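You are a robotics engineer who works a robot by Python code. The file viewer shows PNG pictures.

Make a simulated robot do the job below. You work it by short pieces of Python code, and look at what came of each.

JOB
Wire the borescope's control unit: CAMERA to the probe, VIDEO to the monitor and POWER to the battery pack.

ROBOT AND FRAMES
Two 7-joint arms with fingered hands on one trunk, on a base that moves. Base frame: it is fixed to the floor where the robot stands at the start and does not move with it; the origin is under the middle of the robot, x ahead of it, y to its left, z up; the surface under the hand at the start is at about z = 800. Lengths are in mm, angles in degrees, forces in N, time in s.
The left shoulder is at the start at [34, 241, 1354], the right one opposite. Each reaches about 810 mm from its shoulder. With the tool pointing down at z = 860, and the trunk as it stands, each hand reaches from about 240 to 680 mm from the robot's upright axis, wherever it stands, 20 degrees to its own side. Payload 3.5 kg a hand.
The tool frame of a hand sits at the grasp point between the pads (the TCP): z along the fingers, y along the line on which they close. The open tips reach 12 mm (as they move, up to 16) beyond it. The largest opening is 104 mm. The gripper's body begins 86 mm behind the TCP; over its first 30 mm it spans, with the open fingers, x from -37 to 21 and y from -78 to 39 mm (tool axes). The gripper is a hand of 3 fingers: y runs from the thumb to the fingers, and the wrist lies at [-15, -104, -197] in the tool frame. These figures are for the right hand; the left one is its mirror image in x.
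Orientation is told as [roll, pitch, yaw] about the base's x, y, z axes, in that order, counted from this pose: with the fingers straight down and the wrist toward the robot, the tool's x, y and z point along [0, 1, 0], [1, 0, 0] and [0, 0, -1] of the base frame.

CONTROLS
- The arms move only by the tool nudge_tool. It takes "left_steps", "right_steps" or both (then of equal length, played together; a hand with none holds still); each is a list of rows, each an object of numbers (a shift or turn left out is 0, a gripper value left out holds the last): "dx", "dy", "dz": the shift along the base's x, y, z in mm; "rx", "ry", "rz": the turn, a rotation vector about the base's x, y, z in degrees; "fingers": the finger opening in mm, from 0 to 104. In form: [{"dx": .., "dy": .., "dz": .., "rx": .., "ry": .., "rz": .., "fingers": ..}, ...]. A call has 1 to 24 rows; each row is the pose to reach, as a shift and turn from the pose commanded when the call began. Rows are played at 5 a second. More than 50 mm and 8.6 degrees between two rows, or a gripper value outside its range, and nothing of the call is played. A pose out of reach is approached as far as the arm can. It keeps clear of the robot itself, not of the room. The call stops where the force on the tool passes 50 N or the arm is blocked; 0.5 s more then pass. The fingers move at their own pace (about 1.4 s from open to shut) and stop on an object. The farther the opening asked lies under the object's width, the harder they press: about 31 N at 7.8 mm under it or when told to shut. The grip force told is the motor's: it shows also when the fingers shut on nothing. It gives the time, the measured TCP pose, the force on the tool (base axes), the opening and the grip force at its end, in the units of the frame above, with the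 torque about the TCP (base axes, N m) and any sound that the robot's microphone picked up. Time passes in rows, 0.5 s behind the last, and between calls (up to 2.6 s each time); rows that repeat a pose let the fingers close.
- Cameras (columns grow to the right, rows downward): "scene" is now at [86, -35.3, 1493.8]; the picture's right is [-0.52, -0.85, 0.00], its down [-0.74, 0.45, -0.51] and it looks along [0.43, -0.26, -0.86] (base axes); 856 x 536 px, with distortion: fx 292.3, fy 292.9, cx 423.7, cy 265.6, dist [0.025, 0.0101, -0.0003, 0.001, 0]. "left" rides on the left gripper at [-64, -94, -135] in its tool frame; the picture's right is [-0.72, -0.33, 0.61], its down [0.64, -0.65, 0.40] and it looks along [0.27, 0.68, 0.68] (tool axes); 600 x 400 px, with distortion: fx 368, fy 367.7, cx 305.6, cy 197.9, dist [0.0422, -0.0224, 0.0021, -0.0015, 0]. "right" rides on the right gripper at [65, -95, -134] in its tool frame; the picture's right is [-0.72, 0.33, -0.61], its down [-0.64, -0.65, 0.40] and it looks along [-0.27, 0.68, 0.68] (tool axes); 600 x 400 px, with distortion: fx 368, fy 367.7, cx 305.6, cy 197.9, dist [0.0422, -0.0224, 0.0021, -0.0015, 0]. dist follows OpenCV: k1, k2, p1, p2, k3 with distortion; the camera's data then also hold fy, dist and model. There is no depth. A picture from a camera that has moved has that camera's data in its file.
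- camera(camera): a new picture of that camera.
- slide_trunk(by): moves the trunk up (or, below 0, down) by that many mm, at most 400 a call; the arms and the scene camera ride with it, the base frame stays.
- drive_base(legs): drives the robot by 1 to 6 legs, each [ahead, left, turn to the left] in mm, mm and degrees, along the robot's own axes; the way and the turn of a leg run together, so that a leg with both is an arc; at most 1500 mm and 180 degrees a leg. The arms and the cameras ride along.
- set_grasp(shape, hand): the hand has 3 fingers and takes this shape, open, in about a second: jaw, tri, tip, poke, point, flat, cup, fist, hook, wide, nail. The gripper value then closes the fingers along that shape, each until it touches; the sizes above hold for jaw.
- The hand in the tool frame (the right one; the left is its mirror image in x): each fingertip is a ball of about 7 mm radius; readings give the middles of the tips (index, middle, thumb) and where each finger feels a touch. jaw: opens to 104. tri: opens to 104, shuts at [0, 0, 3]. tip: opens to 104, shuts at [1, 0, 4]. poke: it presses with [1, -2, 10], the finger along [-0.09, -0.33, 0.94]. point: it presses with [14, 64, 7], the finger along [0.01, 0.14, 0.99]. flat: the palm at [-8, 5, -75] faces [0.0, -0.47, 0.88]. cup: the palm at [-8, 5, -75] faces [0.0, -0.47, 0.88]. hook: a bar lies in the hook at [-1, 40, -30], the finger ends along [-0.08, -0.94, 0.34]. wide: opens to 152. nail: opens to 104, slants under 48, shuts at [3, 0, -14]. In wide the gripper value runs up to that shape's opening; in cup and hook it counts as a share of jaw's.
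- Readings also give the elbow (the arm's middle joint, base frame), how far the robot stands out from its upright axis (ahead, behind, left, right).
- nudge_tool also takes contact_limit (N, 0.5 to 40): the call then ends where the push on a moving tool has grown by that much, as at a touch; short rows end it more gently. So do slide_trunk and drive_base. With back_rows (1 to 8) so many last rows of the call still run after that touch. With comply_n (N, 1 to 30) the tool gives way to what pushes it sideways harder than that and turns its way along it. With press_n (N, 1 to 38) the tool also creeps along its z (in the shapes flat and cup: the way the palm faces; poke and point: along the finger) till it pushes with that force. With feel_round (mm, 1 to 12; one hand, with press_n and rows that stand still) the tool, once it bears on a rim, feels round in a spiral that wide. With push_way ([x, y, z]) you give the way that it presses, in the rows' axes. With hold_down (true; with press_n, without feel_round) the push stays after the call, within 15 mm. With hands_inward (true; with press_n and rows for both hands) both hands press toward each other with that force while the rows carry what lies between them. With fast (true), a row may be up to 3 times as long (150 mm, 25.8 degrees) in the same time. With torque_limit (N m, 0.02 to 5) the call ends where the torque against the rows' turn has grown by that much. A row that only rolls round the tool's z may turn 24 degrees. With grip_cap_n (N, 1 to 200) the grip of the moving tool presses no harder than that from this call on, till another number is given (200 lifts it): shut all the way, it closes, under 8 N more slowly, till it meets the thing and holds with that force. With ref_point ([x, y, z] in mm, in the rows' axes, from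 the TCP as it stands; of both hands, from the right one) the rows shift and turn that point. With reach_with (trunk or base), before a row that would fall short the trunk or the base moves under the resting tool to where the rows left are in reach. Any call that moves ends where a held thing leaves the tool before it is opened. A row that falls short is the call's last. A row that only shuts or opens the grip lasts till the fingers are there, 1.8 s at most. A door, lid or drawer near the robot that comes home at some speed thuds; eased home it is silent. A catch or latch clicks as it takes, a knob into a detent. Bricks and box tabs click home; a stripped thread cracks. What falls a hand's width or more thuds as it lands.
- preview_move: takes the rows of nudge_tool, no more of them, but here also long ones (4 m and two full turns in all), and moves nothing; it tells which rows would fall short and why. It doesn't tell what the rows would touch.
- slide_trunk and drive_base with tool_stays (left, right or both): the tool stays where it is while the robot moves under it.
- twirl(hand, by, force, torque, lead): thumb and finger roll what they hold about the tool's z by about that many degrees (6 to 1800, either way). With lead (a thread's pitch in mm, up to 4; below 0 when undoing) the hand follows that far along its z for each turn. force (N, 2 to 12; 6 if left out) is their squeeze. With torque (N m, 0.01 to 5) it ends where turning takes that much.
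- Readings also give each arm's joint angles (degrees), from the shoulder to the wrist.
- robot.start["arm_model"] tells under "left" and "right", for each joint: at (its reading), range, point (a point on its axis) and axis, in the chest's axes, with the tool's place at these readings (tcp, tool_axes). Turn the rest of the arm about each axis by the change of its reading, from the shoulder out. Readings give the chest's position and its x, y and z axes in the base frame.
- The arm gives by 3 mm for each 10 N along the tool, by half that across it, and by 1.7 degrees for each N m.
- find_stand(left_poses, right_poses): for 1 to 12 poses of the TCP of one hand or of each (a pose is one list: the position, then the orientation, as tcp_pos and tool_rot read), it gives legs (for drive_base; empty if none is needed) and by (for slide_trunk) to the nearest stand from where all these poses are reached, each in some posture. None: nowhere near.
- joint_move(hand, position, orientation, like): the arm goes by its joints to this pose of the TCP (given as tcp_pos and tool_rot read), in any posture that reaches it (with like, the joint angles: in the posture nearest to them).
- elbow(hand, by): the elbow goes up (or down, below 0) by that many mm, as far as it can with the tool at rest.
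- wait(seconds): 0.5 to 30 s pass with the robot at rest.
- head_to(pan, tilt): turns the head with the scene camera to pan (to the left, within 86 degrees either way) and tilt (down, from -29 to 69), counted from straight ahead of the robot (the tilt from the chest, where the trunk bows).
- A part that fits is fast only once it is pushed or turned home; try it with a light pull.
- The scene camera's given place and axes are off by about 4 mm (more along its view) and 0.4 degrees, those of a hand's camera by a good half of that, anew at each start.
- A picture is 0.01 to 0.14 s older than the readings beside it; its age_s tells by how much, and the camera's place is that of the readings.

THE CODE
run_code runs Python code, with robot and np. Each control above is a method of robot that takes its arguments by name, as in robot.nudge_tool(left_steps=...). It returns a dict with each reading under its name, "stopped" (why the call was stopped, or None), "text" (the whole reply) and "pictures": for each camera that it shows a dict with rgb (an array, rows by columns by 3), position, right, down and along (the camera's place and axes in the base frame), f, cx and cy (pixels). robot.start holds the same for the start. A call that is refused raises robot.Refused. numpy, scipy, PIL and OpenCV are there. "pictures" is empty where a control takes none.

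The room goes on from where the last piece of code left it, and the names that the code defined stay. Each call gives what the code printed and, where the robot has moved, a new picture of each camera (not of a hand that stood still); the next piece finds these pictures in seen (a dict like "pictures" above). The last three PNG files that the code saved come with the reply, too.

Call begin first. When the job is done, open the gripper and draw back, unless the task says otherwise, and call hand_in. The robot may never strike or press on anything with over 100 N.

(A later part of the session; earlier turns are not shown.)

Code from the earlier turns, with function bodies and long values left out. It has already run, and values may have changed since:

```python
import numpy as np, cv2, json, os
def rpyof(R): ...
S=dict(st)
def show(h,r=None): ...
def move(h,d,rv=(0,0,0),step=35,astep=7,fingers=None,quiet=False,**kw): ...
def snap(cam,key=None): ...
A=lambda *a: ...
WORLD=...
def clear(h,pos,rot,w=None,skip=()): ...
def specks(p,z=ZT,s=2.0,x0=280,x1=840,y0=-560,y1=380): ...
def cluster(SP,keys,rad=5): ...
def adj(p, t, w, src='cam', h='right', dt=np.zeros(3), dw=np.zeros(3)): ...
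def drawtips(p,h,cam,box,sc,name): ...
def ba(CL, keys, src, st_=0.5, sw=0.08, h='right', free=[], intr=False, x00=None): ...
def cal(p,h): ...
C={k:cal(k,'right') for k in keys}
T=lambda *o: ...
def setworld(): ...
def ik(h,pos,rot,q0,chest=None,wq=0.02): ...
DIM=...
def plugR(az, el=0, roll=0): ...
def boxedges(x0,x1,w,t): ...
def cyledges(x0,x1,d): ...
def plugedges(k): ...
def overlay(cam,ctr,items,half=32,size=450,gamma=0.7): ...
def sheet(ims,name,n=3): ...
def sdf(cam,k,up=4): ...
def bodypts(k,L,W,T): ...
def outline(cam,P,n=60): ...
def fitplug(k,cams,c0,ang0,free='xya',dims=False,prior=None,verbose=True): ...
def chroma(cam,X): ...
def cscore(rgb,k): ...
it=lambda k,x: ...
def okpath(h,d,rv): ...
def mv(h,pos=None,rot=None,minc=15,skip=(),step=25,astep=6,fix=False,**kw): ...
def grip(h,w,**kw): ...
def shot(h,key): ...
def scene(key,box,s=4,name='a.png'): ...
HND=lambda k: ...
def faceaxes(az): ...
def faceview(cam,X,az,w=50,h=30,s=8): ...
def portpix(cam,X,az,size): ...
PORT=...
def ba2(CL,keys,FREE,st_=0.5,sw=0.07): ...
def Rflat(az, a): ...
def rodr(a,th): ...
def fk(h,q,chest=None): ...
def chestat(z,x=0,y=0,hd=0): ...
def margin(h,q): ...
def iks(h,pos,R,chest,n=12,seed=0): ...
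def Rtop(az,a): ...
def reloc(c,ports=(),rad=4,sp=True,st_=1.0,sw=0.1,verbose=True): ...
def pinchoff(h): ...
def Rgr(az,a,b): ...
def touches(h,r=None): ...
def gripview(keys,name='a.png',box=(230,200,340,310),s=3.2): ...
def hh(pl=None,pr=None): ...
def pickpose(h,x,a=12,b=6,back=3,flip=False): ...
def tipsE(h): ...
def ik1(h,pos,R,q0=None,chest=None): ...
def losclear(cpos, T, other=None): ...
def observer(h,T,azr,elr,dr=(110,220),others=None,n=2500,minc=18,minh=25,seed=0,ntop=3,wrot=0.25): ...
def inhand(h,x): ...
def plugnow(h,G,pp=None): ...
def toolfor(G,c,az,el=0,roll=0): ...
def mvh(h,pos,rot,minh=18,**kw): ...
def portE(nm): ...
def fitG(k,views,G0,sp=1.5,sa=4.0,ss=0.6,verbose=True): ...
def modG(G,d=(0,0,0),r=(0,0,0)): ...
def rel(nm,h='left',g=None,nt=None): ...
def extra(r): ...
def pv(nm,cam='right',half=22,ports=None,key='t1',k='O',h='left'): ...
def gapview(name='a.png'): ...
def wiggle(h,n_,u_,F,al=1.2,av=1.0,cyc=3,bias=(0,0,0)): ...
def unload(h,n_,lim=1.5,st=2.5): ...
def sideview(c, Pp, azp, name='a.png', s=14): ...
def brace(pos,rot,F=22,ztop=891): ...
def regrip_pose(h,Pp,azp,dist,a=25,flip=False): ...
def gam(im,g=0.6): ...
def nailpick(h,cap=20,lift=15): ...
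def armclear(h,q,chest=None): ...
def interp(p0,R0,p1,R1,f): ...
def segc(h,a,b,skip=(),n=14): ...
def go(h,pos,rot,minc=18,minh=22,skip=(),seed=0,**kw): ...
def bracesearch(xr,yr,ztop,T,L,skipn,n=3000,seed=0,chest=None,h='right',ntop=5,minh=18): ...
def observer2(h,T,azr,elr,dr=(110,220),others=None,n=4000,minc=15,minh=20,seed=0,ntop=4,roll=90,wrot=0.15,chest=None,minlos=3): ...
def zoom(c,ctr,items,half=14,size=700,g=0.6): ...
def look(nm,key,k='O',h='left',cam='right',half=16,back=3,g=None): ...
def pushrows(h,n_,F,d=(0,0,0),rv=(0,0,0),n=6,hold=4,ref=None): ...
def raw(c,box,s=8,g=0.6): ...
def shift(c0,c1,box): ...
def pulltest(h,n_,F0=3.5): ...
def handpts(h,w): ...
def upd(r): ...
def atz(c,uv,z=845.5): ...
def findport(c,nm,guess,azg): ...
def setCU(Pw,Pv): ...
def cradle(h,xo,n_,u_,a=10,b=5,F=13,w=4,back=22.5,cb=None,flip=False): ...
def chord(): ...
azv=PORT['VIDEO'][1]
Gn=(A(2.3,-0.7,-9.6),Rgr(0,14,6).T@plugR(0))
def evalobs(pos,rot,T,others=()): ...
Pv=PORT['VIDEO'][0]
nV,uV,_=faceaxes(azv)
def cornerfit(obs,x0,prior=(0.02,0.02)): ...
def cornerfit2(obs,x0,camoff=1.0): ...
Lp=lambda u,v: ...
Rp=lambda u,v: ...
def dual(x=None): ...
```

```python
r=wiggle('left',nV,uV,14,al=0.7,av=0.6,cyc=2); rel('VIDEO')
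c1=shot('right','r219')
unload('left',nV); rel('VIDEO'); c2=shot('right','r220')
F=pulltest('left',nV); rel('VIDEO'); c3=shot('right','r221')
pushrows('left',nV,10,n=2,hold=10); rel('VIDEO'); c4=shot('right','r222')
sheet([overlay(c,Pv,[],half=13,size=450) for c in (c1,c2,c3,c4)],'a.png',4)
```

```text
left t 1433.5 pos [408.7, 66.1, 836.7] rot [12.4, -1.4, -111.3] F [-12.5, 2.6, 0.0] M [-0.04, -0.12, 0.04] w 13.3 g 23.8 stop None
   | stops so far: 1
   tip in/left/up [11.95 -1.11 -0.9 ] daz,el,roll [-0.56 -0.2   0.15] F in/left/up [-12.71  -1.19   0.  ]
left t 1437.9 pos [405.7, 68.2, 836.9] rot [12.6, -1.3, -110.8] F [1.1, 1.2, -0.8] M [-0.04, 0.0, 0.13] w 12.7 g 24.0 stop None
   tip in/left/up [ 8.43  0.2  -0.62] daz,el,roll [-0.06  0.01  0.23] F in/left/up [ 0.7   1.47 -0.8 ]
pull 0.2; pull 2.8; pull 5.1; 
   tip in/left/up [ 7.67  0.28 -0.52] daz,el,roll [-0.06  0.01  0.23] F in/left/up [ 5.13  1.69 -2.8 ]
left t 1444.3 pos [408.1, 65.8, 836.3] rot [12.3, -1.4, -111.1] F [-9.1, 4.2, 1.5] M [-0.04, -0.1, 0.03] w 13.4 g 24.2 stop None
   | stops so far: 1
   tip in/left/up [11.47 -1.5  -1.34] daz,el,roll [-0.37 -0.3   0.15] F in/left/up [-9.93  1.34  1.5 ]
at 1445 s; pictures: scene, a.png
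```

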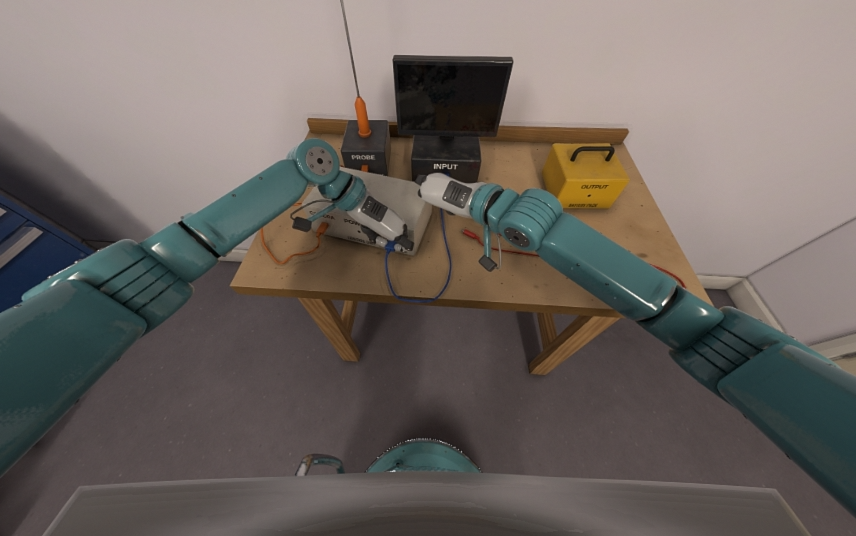

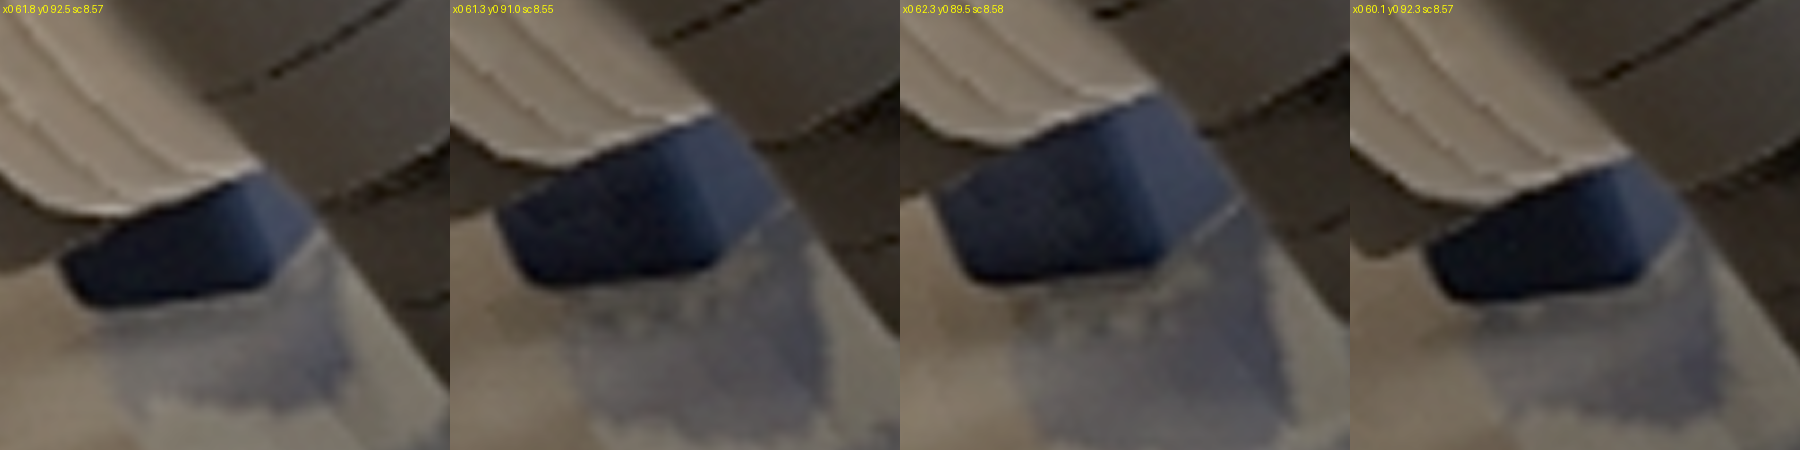

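```python
pushrows('left',nV,4,d=-0.6*uV,n=2,hold=8); rel('VIDEO')
grip('left',0,grip_cap_n=8,press_n=3,push_way=[float(v) for v in nV]); rel('VIDEO')
grip('left',30); move('left',A(0,0,16)-3*nV,step=4,contact_limit=3); move('left',A(0,0,40)-12*nV,step=8,contact_limit=4)
c1=shot('right','r223'); cl=shot('left','l223')
xo=np.r_[Pv-13.8*nV,azv,0,0]
sheet(zoom(c1,Pv-10*nV,it('B',xo),half=22,size=600)+zoom(cl,Pv-10*nV,it('B',xo),half=24,size=600),'a.png',2)
```

```text
left t 1447.0 pos [408.0, 66.0, 836.3] rot [12.4, -1.4, -111.1] F [-3.9, 1.1, 0.3] M [-0.02, -0.07, 0.06] w 13.4 g 23.9 stop None
   | stops so far: 1
   tip in/left/up [11.31 -1.33 -1.3 ] daz,el,roll [-0.36 -0.2   0.15] F in/left/up [-4.05 -0.1   0.3 ]
left t 1448.0 pos [408.7, 66.3, 836.5] rot [12.3, -1.4, -111.0] F [-3.5, 0.5, -1.2] M [-0.06, -0.05, 0.05] w 13.5 g 9.0 stop None
   tips [[-2.8, 14.6, -13.1], [7.7, -2.3, -59.3], [-2.7, -17.2, -14.5]] [[-2.9, 10.5, -12.4], None, [-0.6, -10.9, -12.3]]
   tip in/left/up [11.9  -0.8  -1.14] daz,el,roll [-0.27 -0.3   0.15] F in/left/up [-3.49 -0.55 -1.2 ]
left t 1449.4 pos [409.6, 69.2, 837.1] rot [12.4, -1.3, -111.0] F [0.0, -0.9, -0.4] M [-0.01, 0.0, -0.03] w 29.7 g 0.0 stop None
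   tips [[-2.5, 22.2, -13.1], [8.2, -2.9, -47.9], [-2.5, -22.9, -14.8]] None
left t 1451.0 pos [405.9, 68.7, 853.3] rot [12.6, -1.4, -111.0] F [-0.1, 0.6, 0.6] M [0.0, 0.03, 0.02] w 29.8 g 0.0 stop None
left t 1453.2 pos [395.7, 71.8, 893.7] rot [12.6, -1.3, -111.0] F [-0.9, 0.1, 0.5] M [0.0, -0.01, 0.04] w 29.8 g 0.2 stop None
at 1454 s; pictures: scene, left, a.png
```

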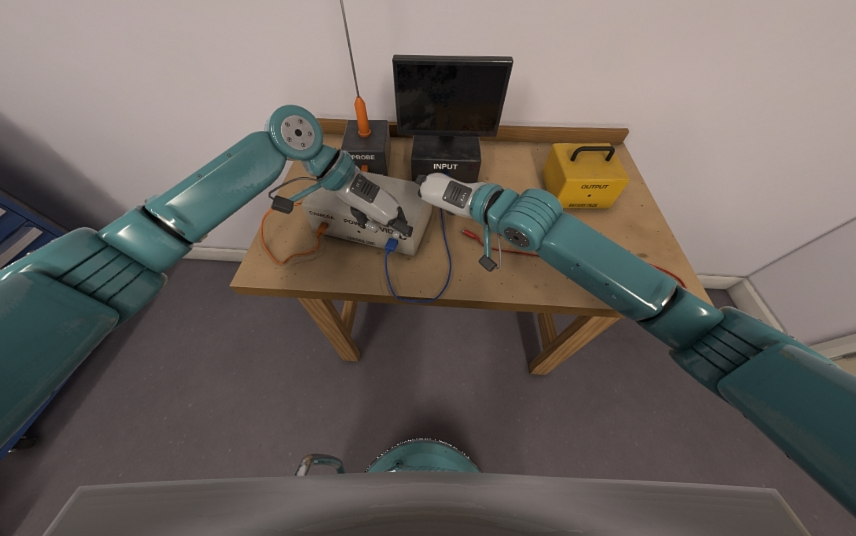

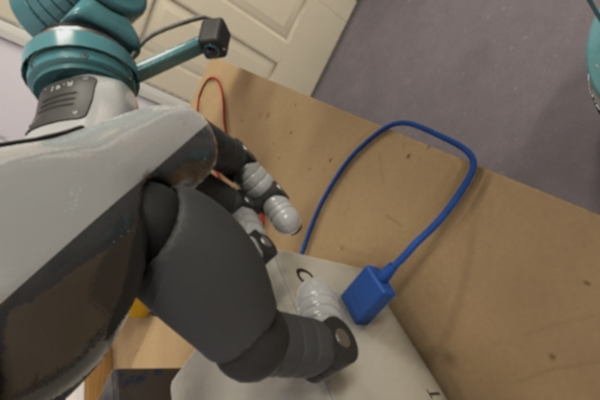

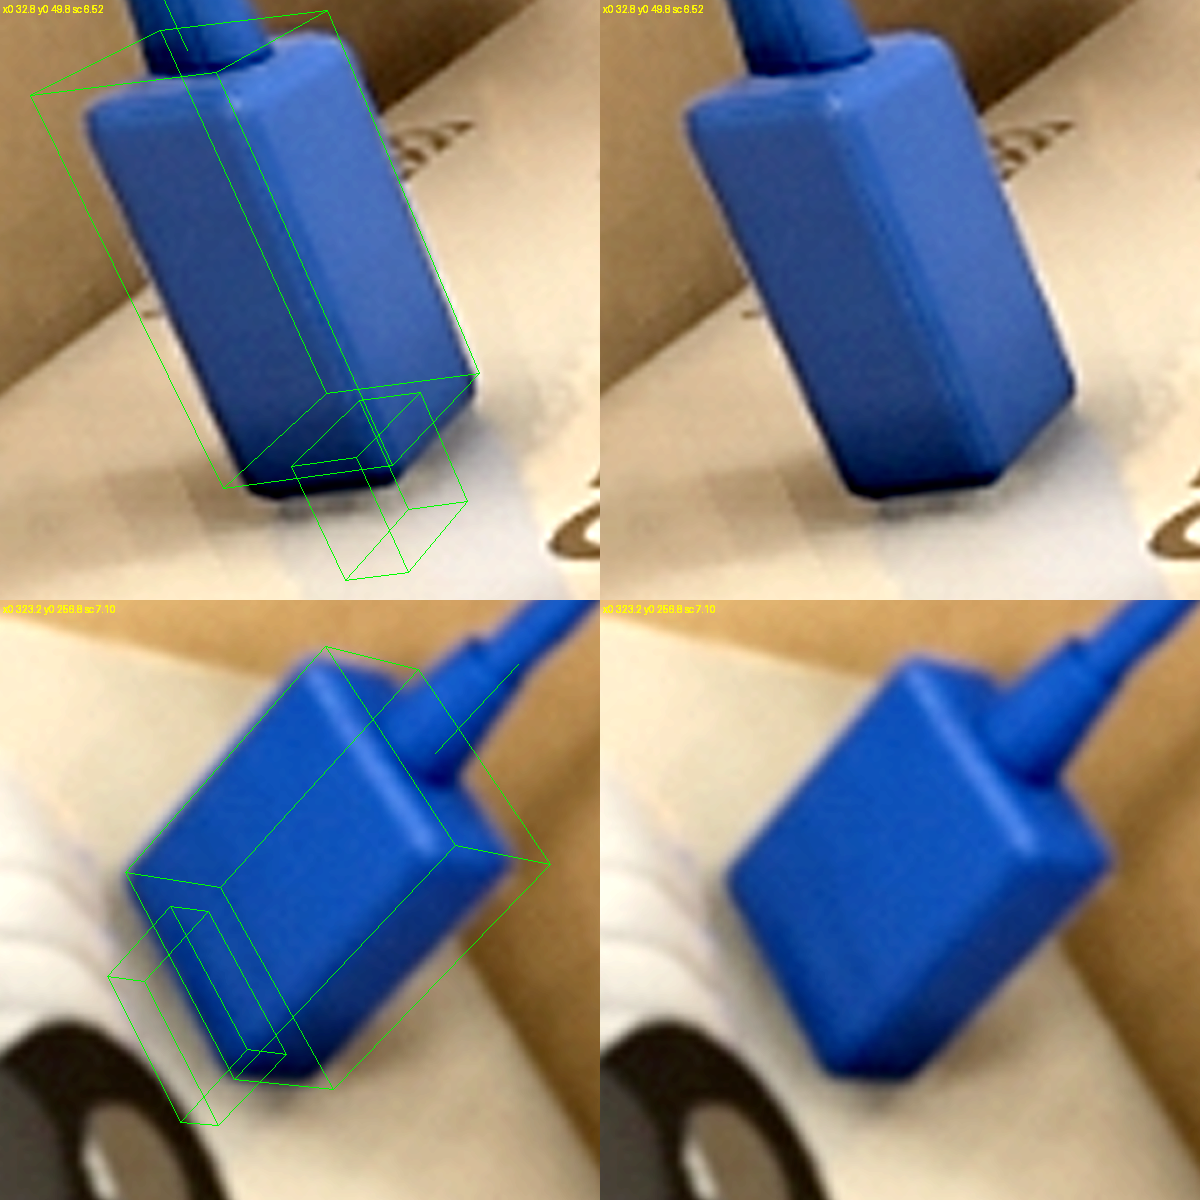

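```python
sheet([raw(c1,(60,95,120,145),12,0.8),raw(C['r219'],(60,95,120,145),12,0.8)],'a.png',2)
print(findport(c1,'POWER',PORT['POWER'][0],azv))
print(shift(C['r208'],c1,(120,60,200,170)), shift(C['r208'],c1,(240,200,280,330)), shift(C['r208'],c1,(150,330,300,399)))
mvh('left',A(370,135,890),Rgr(azv,14,6),step=12)
cl=shot('left','l224'); print(findport(cl,'POWER',PORT['POWER'][0],azv))
```

```text
(array([444.05, 140.95, 845.5 ]), array([130.77,  75.46]), 34.78150177001953)
[0.99 4.01] [-0.08  0.49] [1.1  0.66]
left t 1455.8 pos [369.1, 136.6, 890.4] rot [14.5, -5.7, -108.3] F [0.5, 0.5, -0.3] M [0.01, -0.01, 0.02] w 29.8 g 0.1 stop None
   q [57.8, 40.0, -50.2, 92.4, 96.1, -73.5, -75.7] {'cu': 23.8}
(array([442.62, 139.47, 845.5 ]), array([324.12, 399.55]), 20.974750518798828)
at 1456 s; pictures: scene, left, a.png
```

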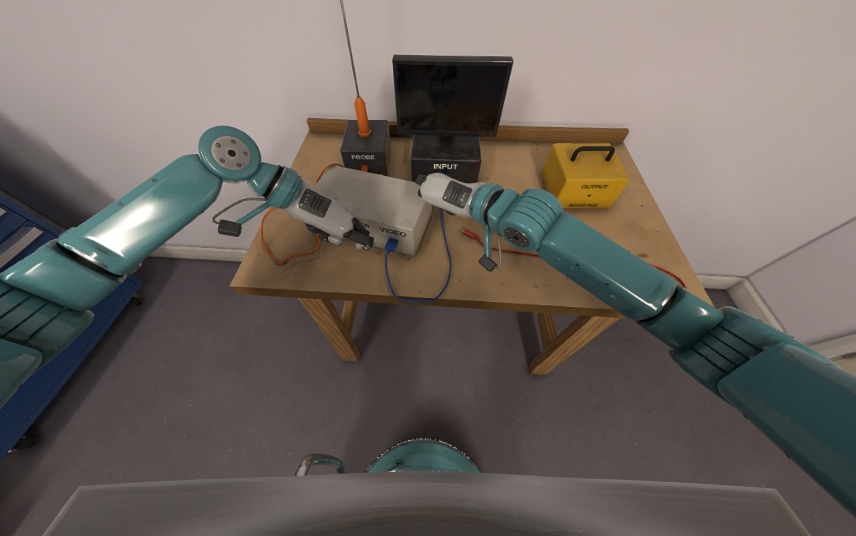

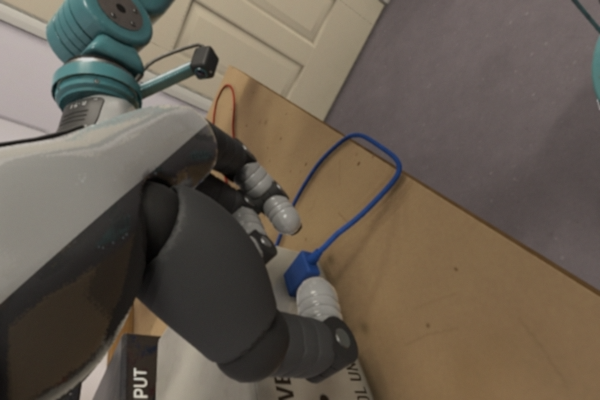

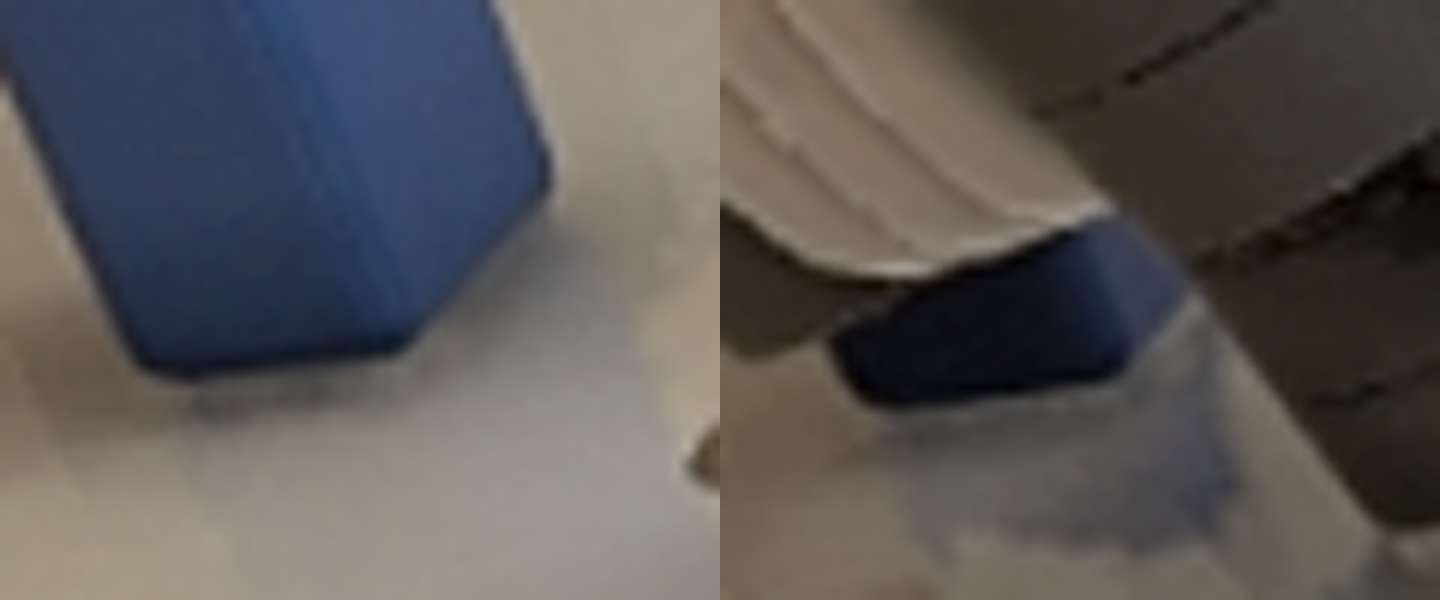

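```python
setCU(A(443.2,140.2,845.5),A(420.3,63.6,845.5)); print(PORT['POWER'],DIM['R'])
Pw,azw,_=PORT['POWER']; nW,uW,_=faceaxes(azw)
cr=C['r203']
xra=fitplug('R',[cr],(476,-103,806.2),[55,0,0],free='xya'); xrb=fitplug('R',[cr],(530,-125,806.2),[47,0,0],free='xya')
# plugs already seated, as obstacles
WORLD['pv']=(PORT['VIDEO'][0]-20*nW,A(20,10,6),plugR(azw)); WORLD['pc']=(PORT['CAMERA'][0]-20*nW,A(20,9,6),plugR(azw))
WORLD['pi']=(PORT['INPUT'][0]-A(20,0,0),A(20,10,6),plugR(-1.5))
poses={'pick':pickpose('left',xra,14,6,5),'ins':toolfor(Gn,Pw-14*nW,azw),'far':toolfor(Gn,A(340,230,880),10)}
for k,(p,R) in poses.items(): print(k,p,rpyof(R).round(0),{a:v for a,v in clear('left',p,R,24).items() if v<60})
for bx in(-128,-70,-20):
  for by in(-30,5,50):
        ch=chestat(1184,bx,by); o=[]
        for k,(p,R) in poses.items():
            q,e=ik1('left',p,R,chest=ch); o.append((k,round(e,1),round(margin('left',q)),armclear('left',q,ch)))
        q,e=ik1('right',A(495,66,928),[-45,-28,81.5],chest=ch); o.append(('obs',round(e,1),round(margin('right',q))))
        print(bx,by,o)
```

```text
(array([443.2, 140.2, 845.5]), -16.644330361254248, (6.2, 6.2)) {'L': 28, 'W': 11.5, 'T': 11.5, 'nl': 7.5, 'nw': 5.5, 'nt': 5.5}
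R c [ 471.49 -105.47  806.2 ] az,el,roll [56.2  0.   0. ] dims [28.  11.5 11.5] med|r| 0.14
R c [ 524.12 -128.59  806.2 ] az,el,roll [43.94  0.    0.  ] dims [28.  11.5 11.5] med|r| 0.13
pick [ 473.42 -105.83  794.68] [ 14.  -6. -35.] {'table': -2.3}
ins [429.36 142.56 835.75] [  14.   -6. -108.] {'table': 38.7, 'cu': 3.1, 'pv': 25.3, 'pc': 17.6}
far [340.35 228.34 870.25] [ 14.  -6. -81.] {}
-128 -30 [('pick', 0.0, 16, 54.8), ('ins', 0.0, 39, 40.9), ('far', 0.0, 39, 159.9), ('obs', 0.0, 35)]
-128 5 [('pick', 0.0, 9, 54.8), ('ins', 0.0, 41, 40.9), ('far', 0.0, 36, 159.9), ('obs', 0.0, 40)]
-128 50 [('pick', 6.3, 1, 49.9), ('ins', 0.0, 43, 40.9), ('far', 0.0, 34, 159.9), ('obs', 0.0, 46)]
-70 -30 [('pick', 0.0, 24, 54.8), ('ins', 0.0, 43, 40.9), ('far', 0.0, 26, 159.9), ('obs', 0.0, 38)]
-70 5 [('pick', 0.0, 17, 54.8), ('ins', 0.0, 45, 40.9), ('far', 0.0, 23, 159.9), ('obs', 0.0, 42)]
-70 50 [('pick', 0.0, 8, 54.8), ('ins', 0.0, 47, 40.9), ('far', 0.0, 20, 159.9), ('obs', 0.0, 41)]
-20 -30 [('pick', 0.0, 26, 54.8), ('ins', 0.0, 47, 40.9), ('far', 0.0, 16, 159.9), ('obs', 0.0, 38)]
-20 5 [('pick', 0.0, 20, 54.8), ('ins', 0.0, 46, 40.9), ('far', 0.0, 13, 159.9), ('obs', 0.0, 34)]
-20 50 [('pick', 0.0, 11, 54.8), ('ins', 0.0, 46, 40.9), ('far', 0.0, 10, 159.9), ('obs', 0.0, 29)]
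at 1456 s; pictures: none, as the robot has not moved
```

```python
go('right',A(430,-280,990),[-10,-10,35],contact_limit=5)
mvh('left',A(350,60,950),Rgr(20,14,6),step=20)
r=upd(robot.drive_base(legs=[[58,-55,0]])); print(S['robot x, y, heading'],r['stopped']); show('left'); show('right')
grip('left',24)
pk=pickpose('left',xra,14,6,5)
go('left',pk[0]+A(0,0,75),pk[1])
cl=shot('left','l225'); cr=shot('right','r225')
xra=fitplug('R',[cl,cr],xra[:3],xra[3:6],free='xya')
for c in (cl,cr): fitplug('R',[c],xra[:3],xra[3:6],free='xya',dims=True)
sheet([overlay(c,xra[:3],it('R',xra),size=600) for c in (cl,cr)],'a.png',2)
```

```text
right t 1468.7 pos [430.2, -281.5, 990.9] rot [-9.8, -10.1, 35.0] F [0.3, -0.4, 0.1] M [0.01, 0.05, 0.01] w 0.0 g 0.1 stop None
   q [50.7, 56.7, -31.2, 111.3, 61.0, -65.7, 0.6] {'cu': 26.2}
left t 1470.6 pos [350.2, 60.1, 949.5] rot [13.8, -6.0, -71.2] F [0.0, -0.1, 1.2] M [0.02, -0.01, -0.01] w 29.8 g 0.0 stop None
   q [60.3, 36.3, -54.3, 119.0, 57.5, -68.6, -6.6] {}
[-70.5, -51.4, -0.1] None
left t 1472.0 pos [407.6, 4.1, 949.3] rot [13.8, -6.0, -71.3] F [0.1, 0.0, 0.9] M [0.02, 0.0, -0.01] w 29.8 g 0.2 stop None
right t 1472.0 pos [486.8, -336.2, 990.0] rot [-10.0, -9.9, 35.0] F [0.0, -0.3, 0.1] M [0.03, 0.01, 0.01] w 0.0 g 0.1 stop None
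left t 1472.7 pos [407.6, 4.1, 949.5] rot [13.8, -6.0, -71.3] F [0.4, 0.0, -0.1] M [-0.01, -0.05, -0.02] w 25.0 g 0.0 stop None
   tips [[-1.7, 18.7, -13.9], [9.3, -4.3, -47.9], [-2.1, -19.4, -15.1]] None
left t 1474.6 pos [473.3, -104.9, 869.6] rot [14.0, -5.9, -35.3] F [0.3, 0.1, -0.3] M [-0.03, -0.01, 0.0] w 25.1 g 0.0 stop None
   q [56.5, 5.0, -63.5, 91.5, 12.9, -77.1, 28.7] {}
R c [ 471.21 -106.26  806.2 ] az,el,roll [55.8  0.   0. ] dims [28.  11.5 11.5] med|r| 0.01
R c [ 471.2  -106.21  806.31] az,el,roll [55.74  0.    0.  ] dims [27.7  11.62 11.5 ] med|r| 0.12
R c [ 471.21 -106.26  806.25] az,el,roll [55.8  0.   0. ] dims [28.  11.5 11.5] med|r| 0.0
at 1476 s; pictures: scene, right, left, a.png
```

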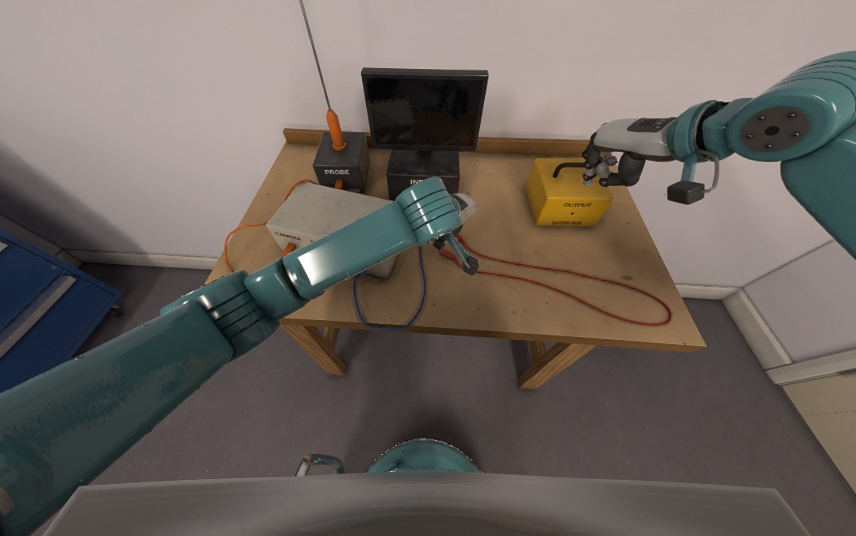

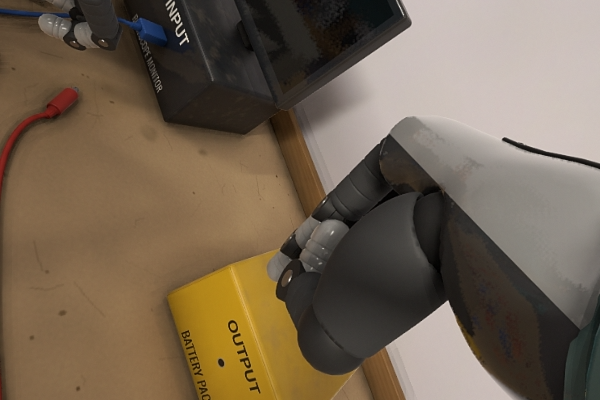

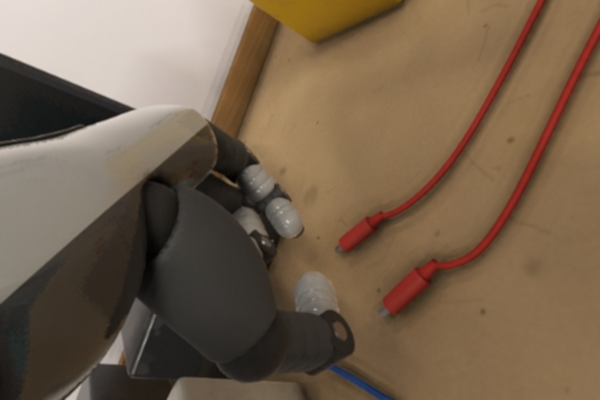

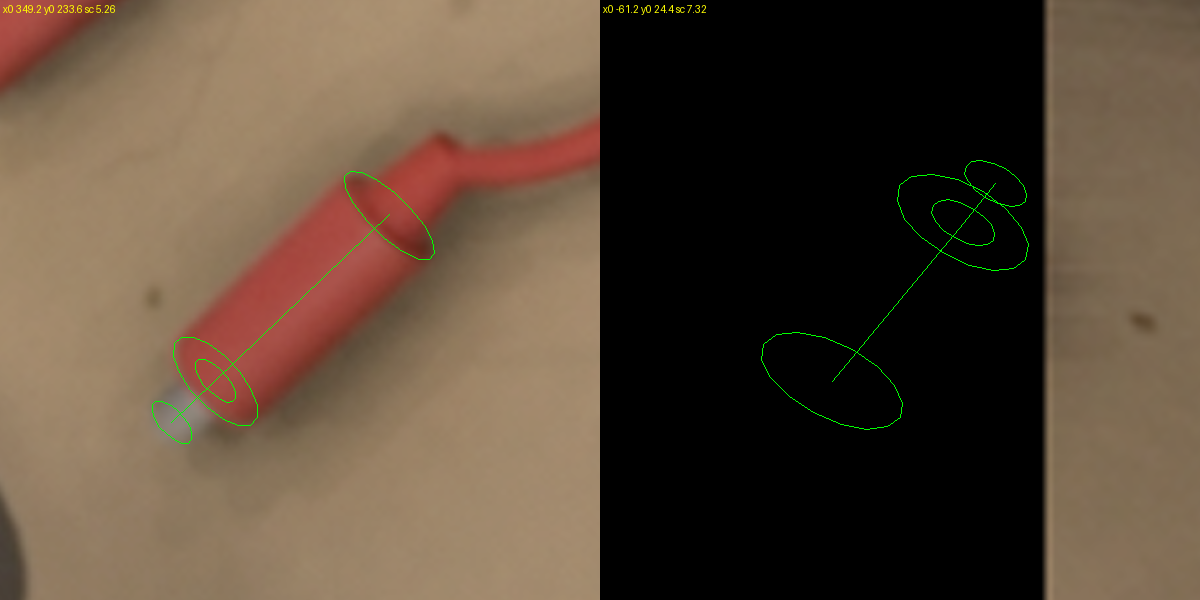

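```python
pk=pickpose('left',xra,14,6,7)
mvh('left',pk[0]+A(0,0,18),pk[1],step=8,minc=5,fix=True)
pg=nailpick('left',cap=16,lift=25)
G=(pg[1].T@(xra[:3]-pg[0]),pg[1].T@plugR(xra[3])); print(pg[0],rpyof(pg[1]),G[0])
cl=shot('left','l226'); cr=shot('right','r226'); x=plugnow('left',G); print(x)
sheet([overlay(cl,x[:3],it('R',x),size=600),overlay(cl,x[:3],[],size=600)],'a.png',2)
```

```text
left t 1479.0 pos [472.5, -109.4, 811.4] rot [14.0, -5.9, -36.0] F [-0.5, 0.7, -0.7] M [-0.01, -0.01, -0.01] w 25.1 g 0.1 stop None
   q [52.8, 4.8, -66.9, 85.0, 9.1, -68.3, 30.6] {'table': 14.6}
left t 1481.3 pos [471.2, -109.2, 797.2] rot [13.9, -5.9, -36.0] F [0.4, -0.4, 2.0] M [0.01, 0.03, -0.01] w 24.3 g 0.0 stop stopped in row 9 (left hand): the force on the tool changed by as much as was asked; the commanded pose now lies on the row's line, as far along as the tool got
[None, None, [-6.8, -23.1, -8.6]] [None, None, array([ 447. , -102.3,  801.5])]
left t 1483.4 pos [471.6, -109.7, 795.4] rot [13.8, -6.0, -35.9] F [-1.4, 1.2, 3.1] M [-0.03, 0.04, -0.02] w 7.1 g 5.0 stop None
   tips [[-2.8, 9.5, -14.1], [9.3, -2.9, -55.7], [-2.2, -12.7, -15.7]] [[-2.1, 3.7, -12.4], None, [-4.1, -9.8, -11.9]]
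[array([ 470.7, -115.2,  807.3]), None, array([ 458.8, -108.9,  804.9])]
left t 1484.3 pos [471.9, -109.8, 795.3] rot [13.8, -6.0, -35.9] F [-1.1, 0.0, 4.0] M [0.0, 0.03, -0.01] w 5.9 g 16.2 stop None
   tips [[-4.3, 9.6, -13.0], [8.7, -1.7, -58.9], [-2.2, -12.7, -15.7]] [[-0.7, 4.4, -10.2], None, [-2.2, -8.5, -12.0]]
[array([ 472.8, -114.3,  805.4]), None, array([ 461.2, -108.2,  805.5])]
left t 1485.6 pos [471.6, -108.2, 818.3] rot [13.9, -6.0, -35.9] F [-0.1, -0.7, 0.8] M [-0.05, 0.02, -0.05] w 4.7 g 7.1 stop None
[[-3.6, 7.8, -13.3], [9.1, -2.2, -59.0], [-3.4, -12.4, -15.0]] [[-3.6, 3.9, -11.9], None, [-2.4, -8.0, -12.3]]
[ 471.9 -109.8  795.3] [ 13.8  -6.  -35.9] [  5.04  -1.48 -10.21]
[ 470.91 -104.59  828.71   55.81    0.1     0.1 ]
at 1489 s; pictures: scene, left, a.png
```

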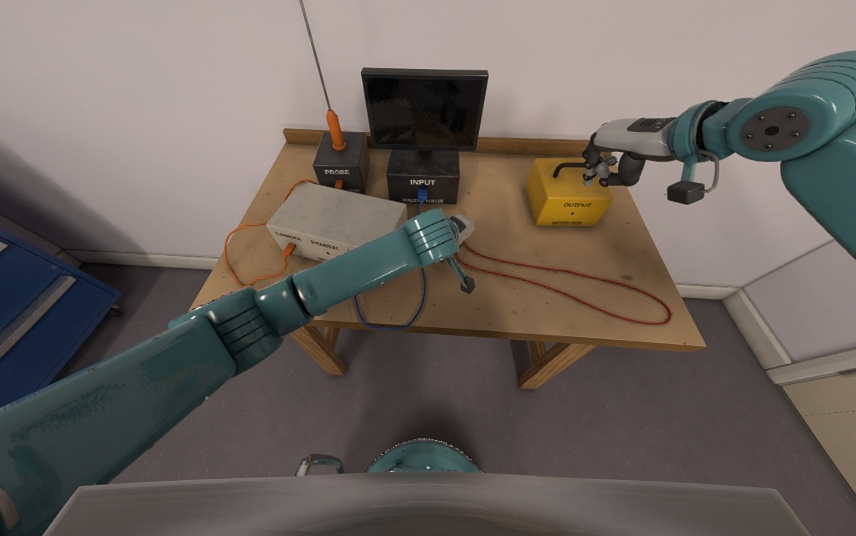

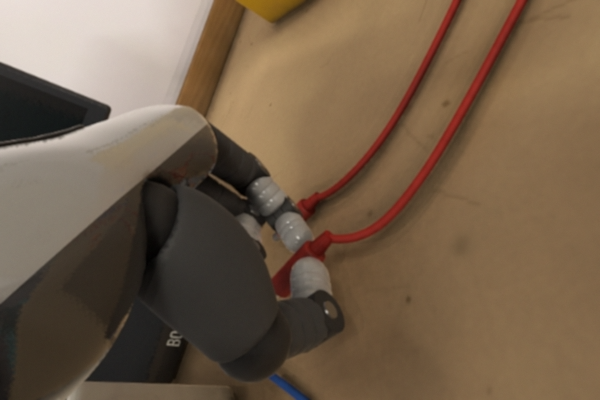

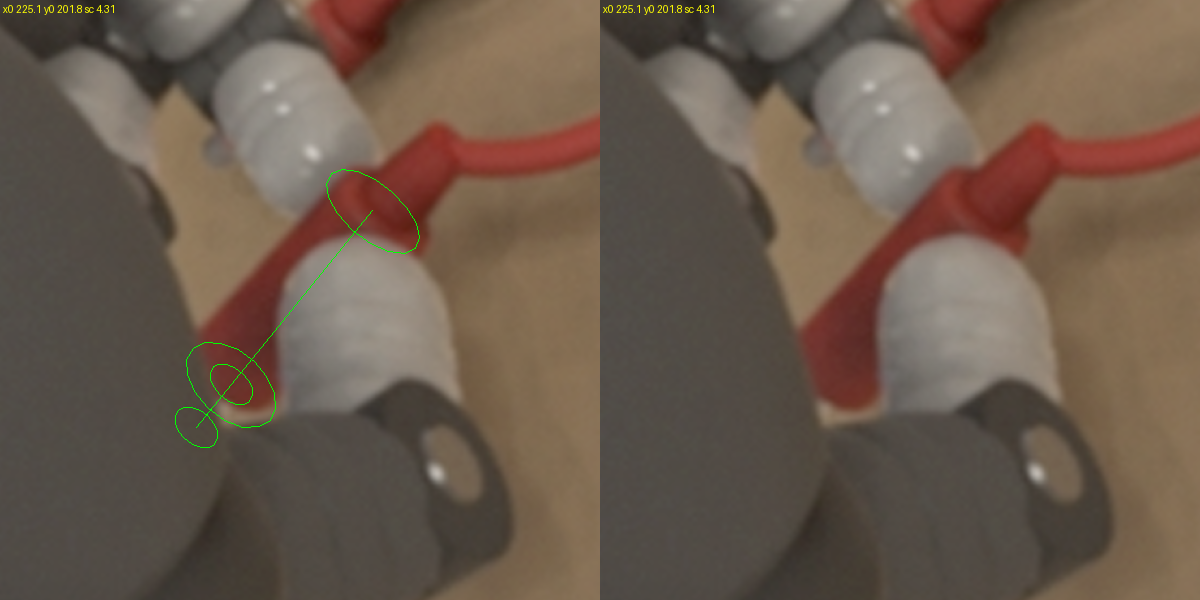

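```python
for c,az in (((420,-105,850),62),((350,-40,880),62),((325,70,890),55)):
    r=mvh('left',*toolfor(G,c,az),step=10,astep=4,contact_limit=2.5); print(S['left_touch'])
    if r['stopped']: break
cl=shot('left','l227'); x=plugnow('left',G)
sheet([overlay(cl,x[:3],it('R',x),size=500),overlay(cl,x[:3],[],size=500)],'a.png',2)
```

```text
left t 1491.3 pos [422.5, -108.3, 840.8] rot [14.2, -6.2, -29.8] F [-1.1, 0.3, 0.9] M [-0.02, 0.03, -0.02] w 4.7 g 7.0 stop None
   q [48.8, 4.3, -67.1, 98.5, 1.7, -84.1, 37.1] {'table': 21.8}
[[-3.2, 3.8, -11.0], None, [-1.9, -8.0, -12.6]]
left t 1495.8 pos [350.2, -44.6, 868.7] rot [14.0, -5.9, -29.8] F [-0.6, 0.4, 0.2] M [-0.01, -0.01, -0.04] w 4.9 g 7.0 stop None
   q [43.4, 16.1, -67.0, 124.0, 1.6, -96.8, 38.3] {}
[[-3.3, 3.2, -11.6], None, [-2.3, -8.5, -12.6]]
left t 1500.8 pos [324.0, 66.5, 879.7] rot [13.5, -6.3, -36.3] F [0.1, -0.1, 0.2] M [0.02, 0.02, -0.02] w 5.0 g 7.3 stop None
   q [38.7, 43.5, -59.2, 141.9, 14.2, -83.9, 34.9] {}
[[-3.4, 4.2, -12.4], None, [-3.1, -8.6, -11.7]]
at 1502 s; pictures: scene, left, a.png
```

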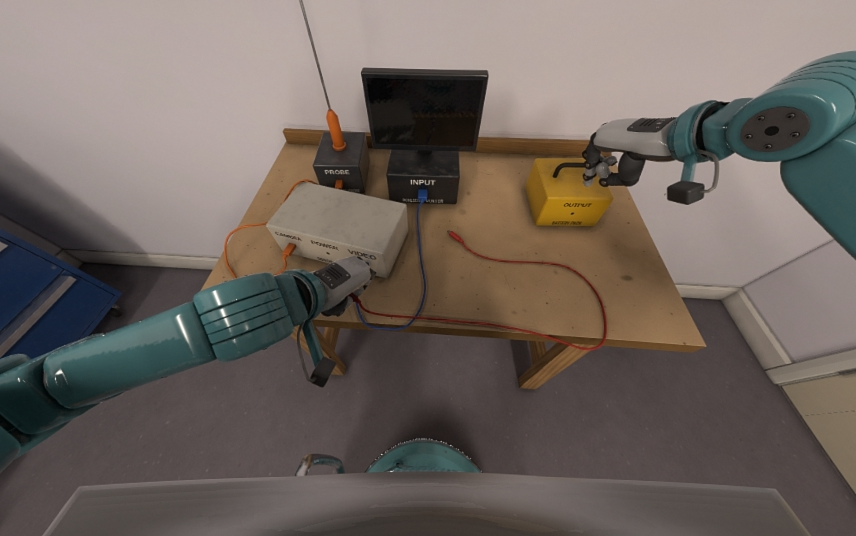

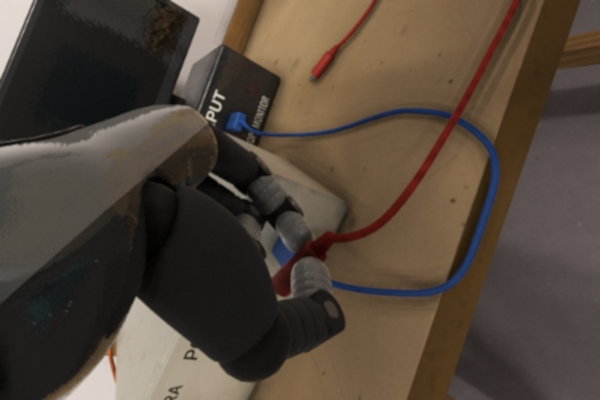

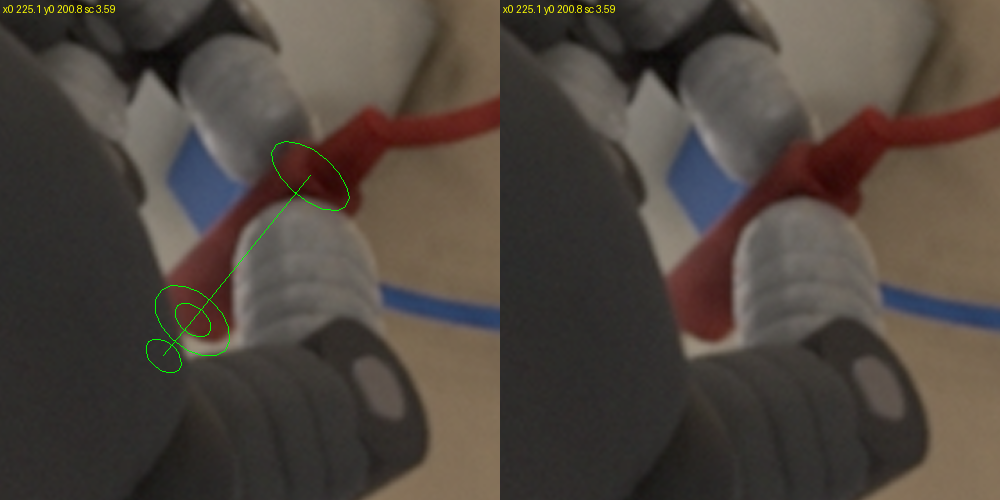

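```python
for c,az in (((365,140,890),38),((372,205,885),15),((380,172,860),-8)):
    r=mvh('left',*toolfor(G,c,az),step=10,astep=4,contact_limit=2.5); print(S['left_touch'])
    if r['stopped']: break
cl=shot('left','l228'); x=plugnow('left',G)
sheet([overlay(cl,x[:3],it('R',x),size=500),overlay(cl,x[:3],[],size=500)],'a.png',2)
```

```text
left t 1505.5 pos [366.1, 138.3, 877.2] rot [13.8, -5.9, -54.1] F [0.2, 0.1, 1.0] M [0.02, 0.01, 0.01] w 4.9 g 7.5 stop None
   q [43.2, 64.1, -54.8, 131.5, 43.8, -50.9, 8.6] {}
[[-3.7, 3.5, -12.2], None, [-3.2, -8.2, -13.0]]
left t 1508.9 pos [369.9, 199.6, 873.9] rot [13.9, -6.0, -76.6] F [-0.2, 0.0, -0.6] M [0.03, 0.04, 0.01] w 4.0 g 6.7 stop None
   q [47.2, 74.3, -56.6, 116.9, 94.0, -40.4, -52.3] {}
[[-3.0, 3.1, -11.2], None, [-2.0, -6.5, -11.2]]
left t 1511.2 pos [377.6, 171.1, 849.6] rot [13.9, -6.2, -99.5] F [-0.2, 0.1, -0.1] M [0.03, -0.02, 0.05] w 4.5 g 7.3 stop None
   q [51.5, 62.0, -58.1, 103.0, 106.4, -56.6, -81.0] {}
[[-2.6, 4.6, -10.9], None, [-2.2, -7.0, -10.8]]
at 1512 s; pictures: scene, left, a.png
```

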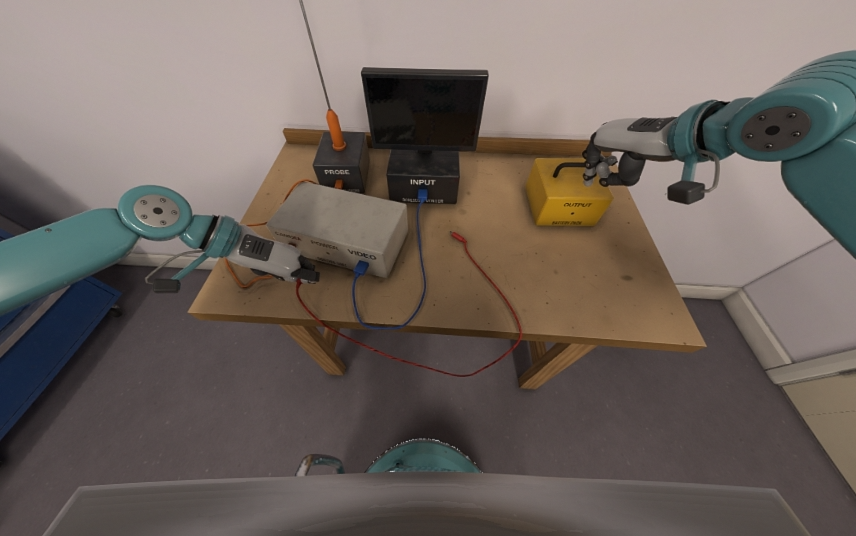

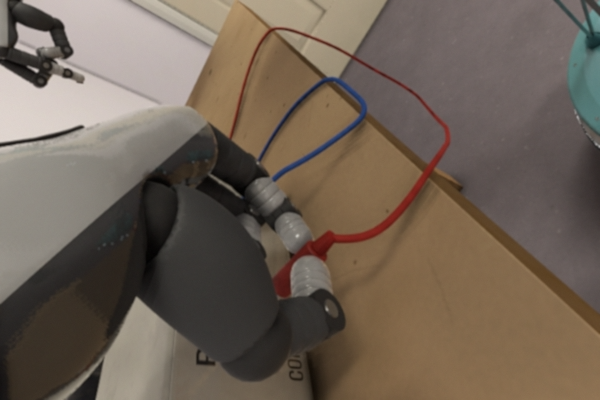

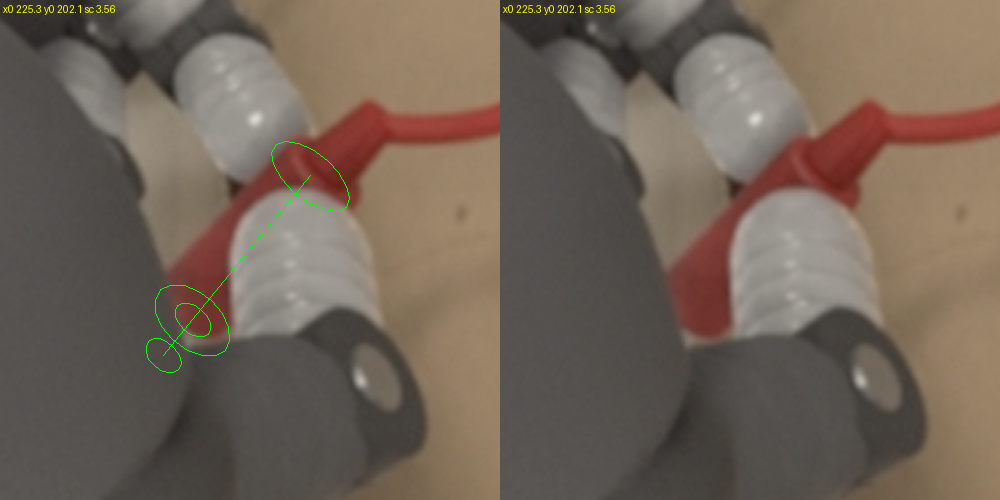

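```python
p0=snap('scene'); 
go('right',A(496,68,928),[-45,-28,81.5],contact_limit=5)
p1=snap('scene')
sheet([raw(p_,(400,200,560,390),4) for p_ in (p0,p1)],'b.png',2)
NT=21.5
mvh('left',*toolfor(G,Pw-(NT+14)*nW,azw),step=8,astep=4,minc=8,contact_limit=3)
upd(robot.wait(seconds=1))
cl=shot('left','l229'); cr=shot('right','r229'); x=plugnow('left',G); rel('POWER'); print(S['left_touch'],S['left_fingertips'],S['left_gripper_force'])
print(findport(cr,'POWER',Pw,azw))
def dual(x=None,h1=28,h2=24,bk=12):
    x=plugnow('left',G) if x is None else x
    sheet([overlay(cl,x[:3],it('R',x)+portE(NM),half=h1,size=600),overlay(cr,Pw-bk*nW,it('R',x)+portE(NM),half=h2,size=600),overlay(cl,x[:3],[],half=h1,size=600),overlay(cr,Pw-bk*nW,[],half=h2,size=600)],'a.png',2)
NM='POWER'; dual(h2=32,bk=22)
```

```text
right t 1528.5 pos [497.2, 67.2, 927.6] rot [-45.0, -28.0, 81.4] F [0.1, 0.0, 0.1] M [-0.02, 0.0, 0.03] w 0.0 g 0.0 stop None
   q [47.7, 7.7, -59.6, 93.2, 6.3, -33.1, -8.2] {'cu': 23.9}
left t 1530.5 pos [407.2, 146.1, 835.1] rot [13.7, -6.0, -108.5] F [0.7, -0.3, -0.2] M [0.01, 0.0, 0.0] w 4.9 g 7.1 stop None
   q [56.1, 51.0, -59.3, 90.1, 106.7, -66.2, -90.0] {'table': 38.6, 'cu': 27.2, 'pv': 34.6, 'pc': 25.7}
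   tip in/left/up [-12.34  -2.09   0.36] daz,el,roll [-0.06 -0.1   0.  ] F in/left/up [-0.29 -0.09  0.5 ]
[[-3.9, 3.3, -11.5], None, [-2.1, -6.8, -11.2]] [[-4.4, 7.9, -14.2], [9.1, -2.2, -59.0], [-2.5, -13.0, -14.7]] 6.4
(array([442.98, 138.88, 845.5 ]), array([ 84.72, 112.16]), 14.323368072509766)
at 1533 s; pictures: scene, right, left, b.png, a.png
```

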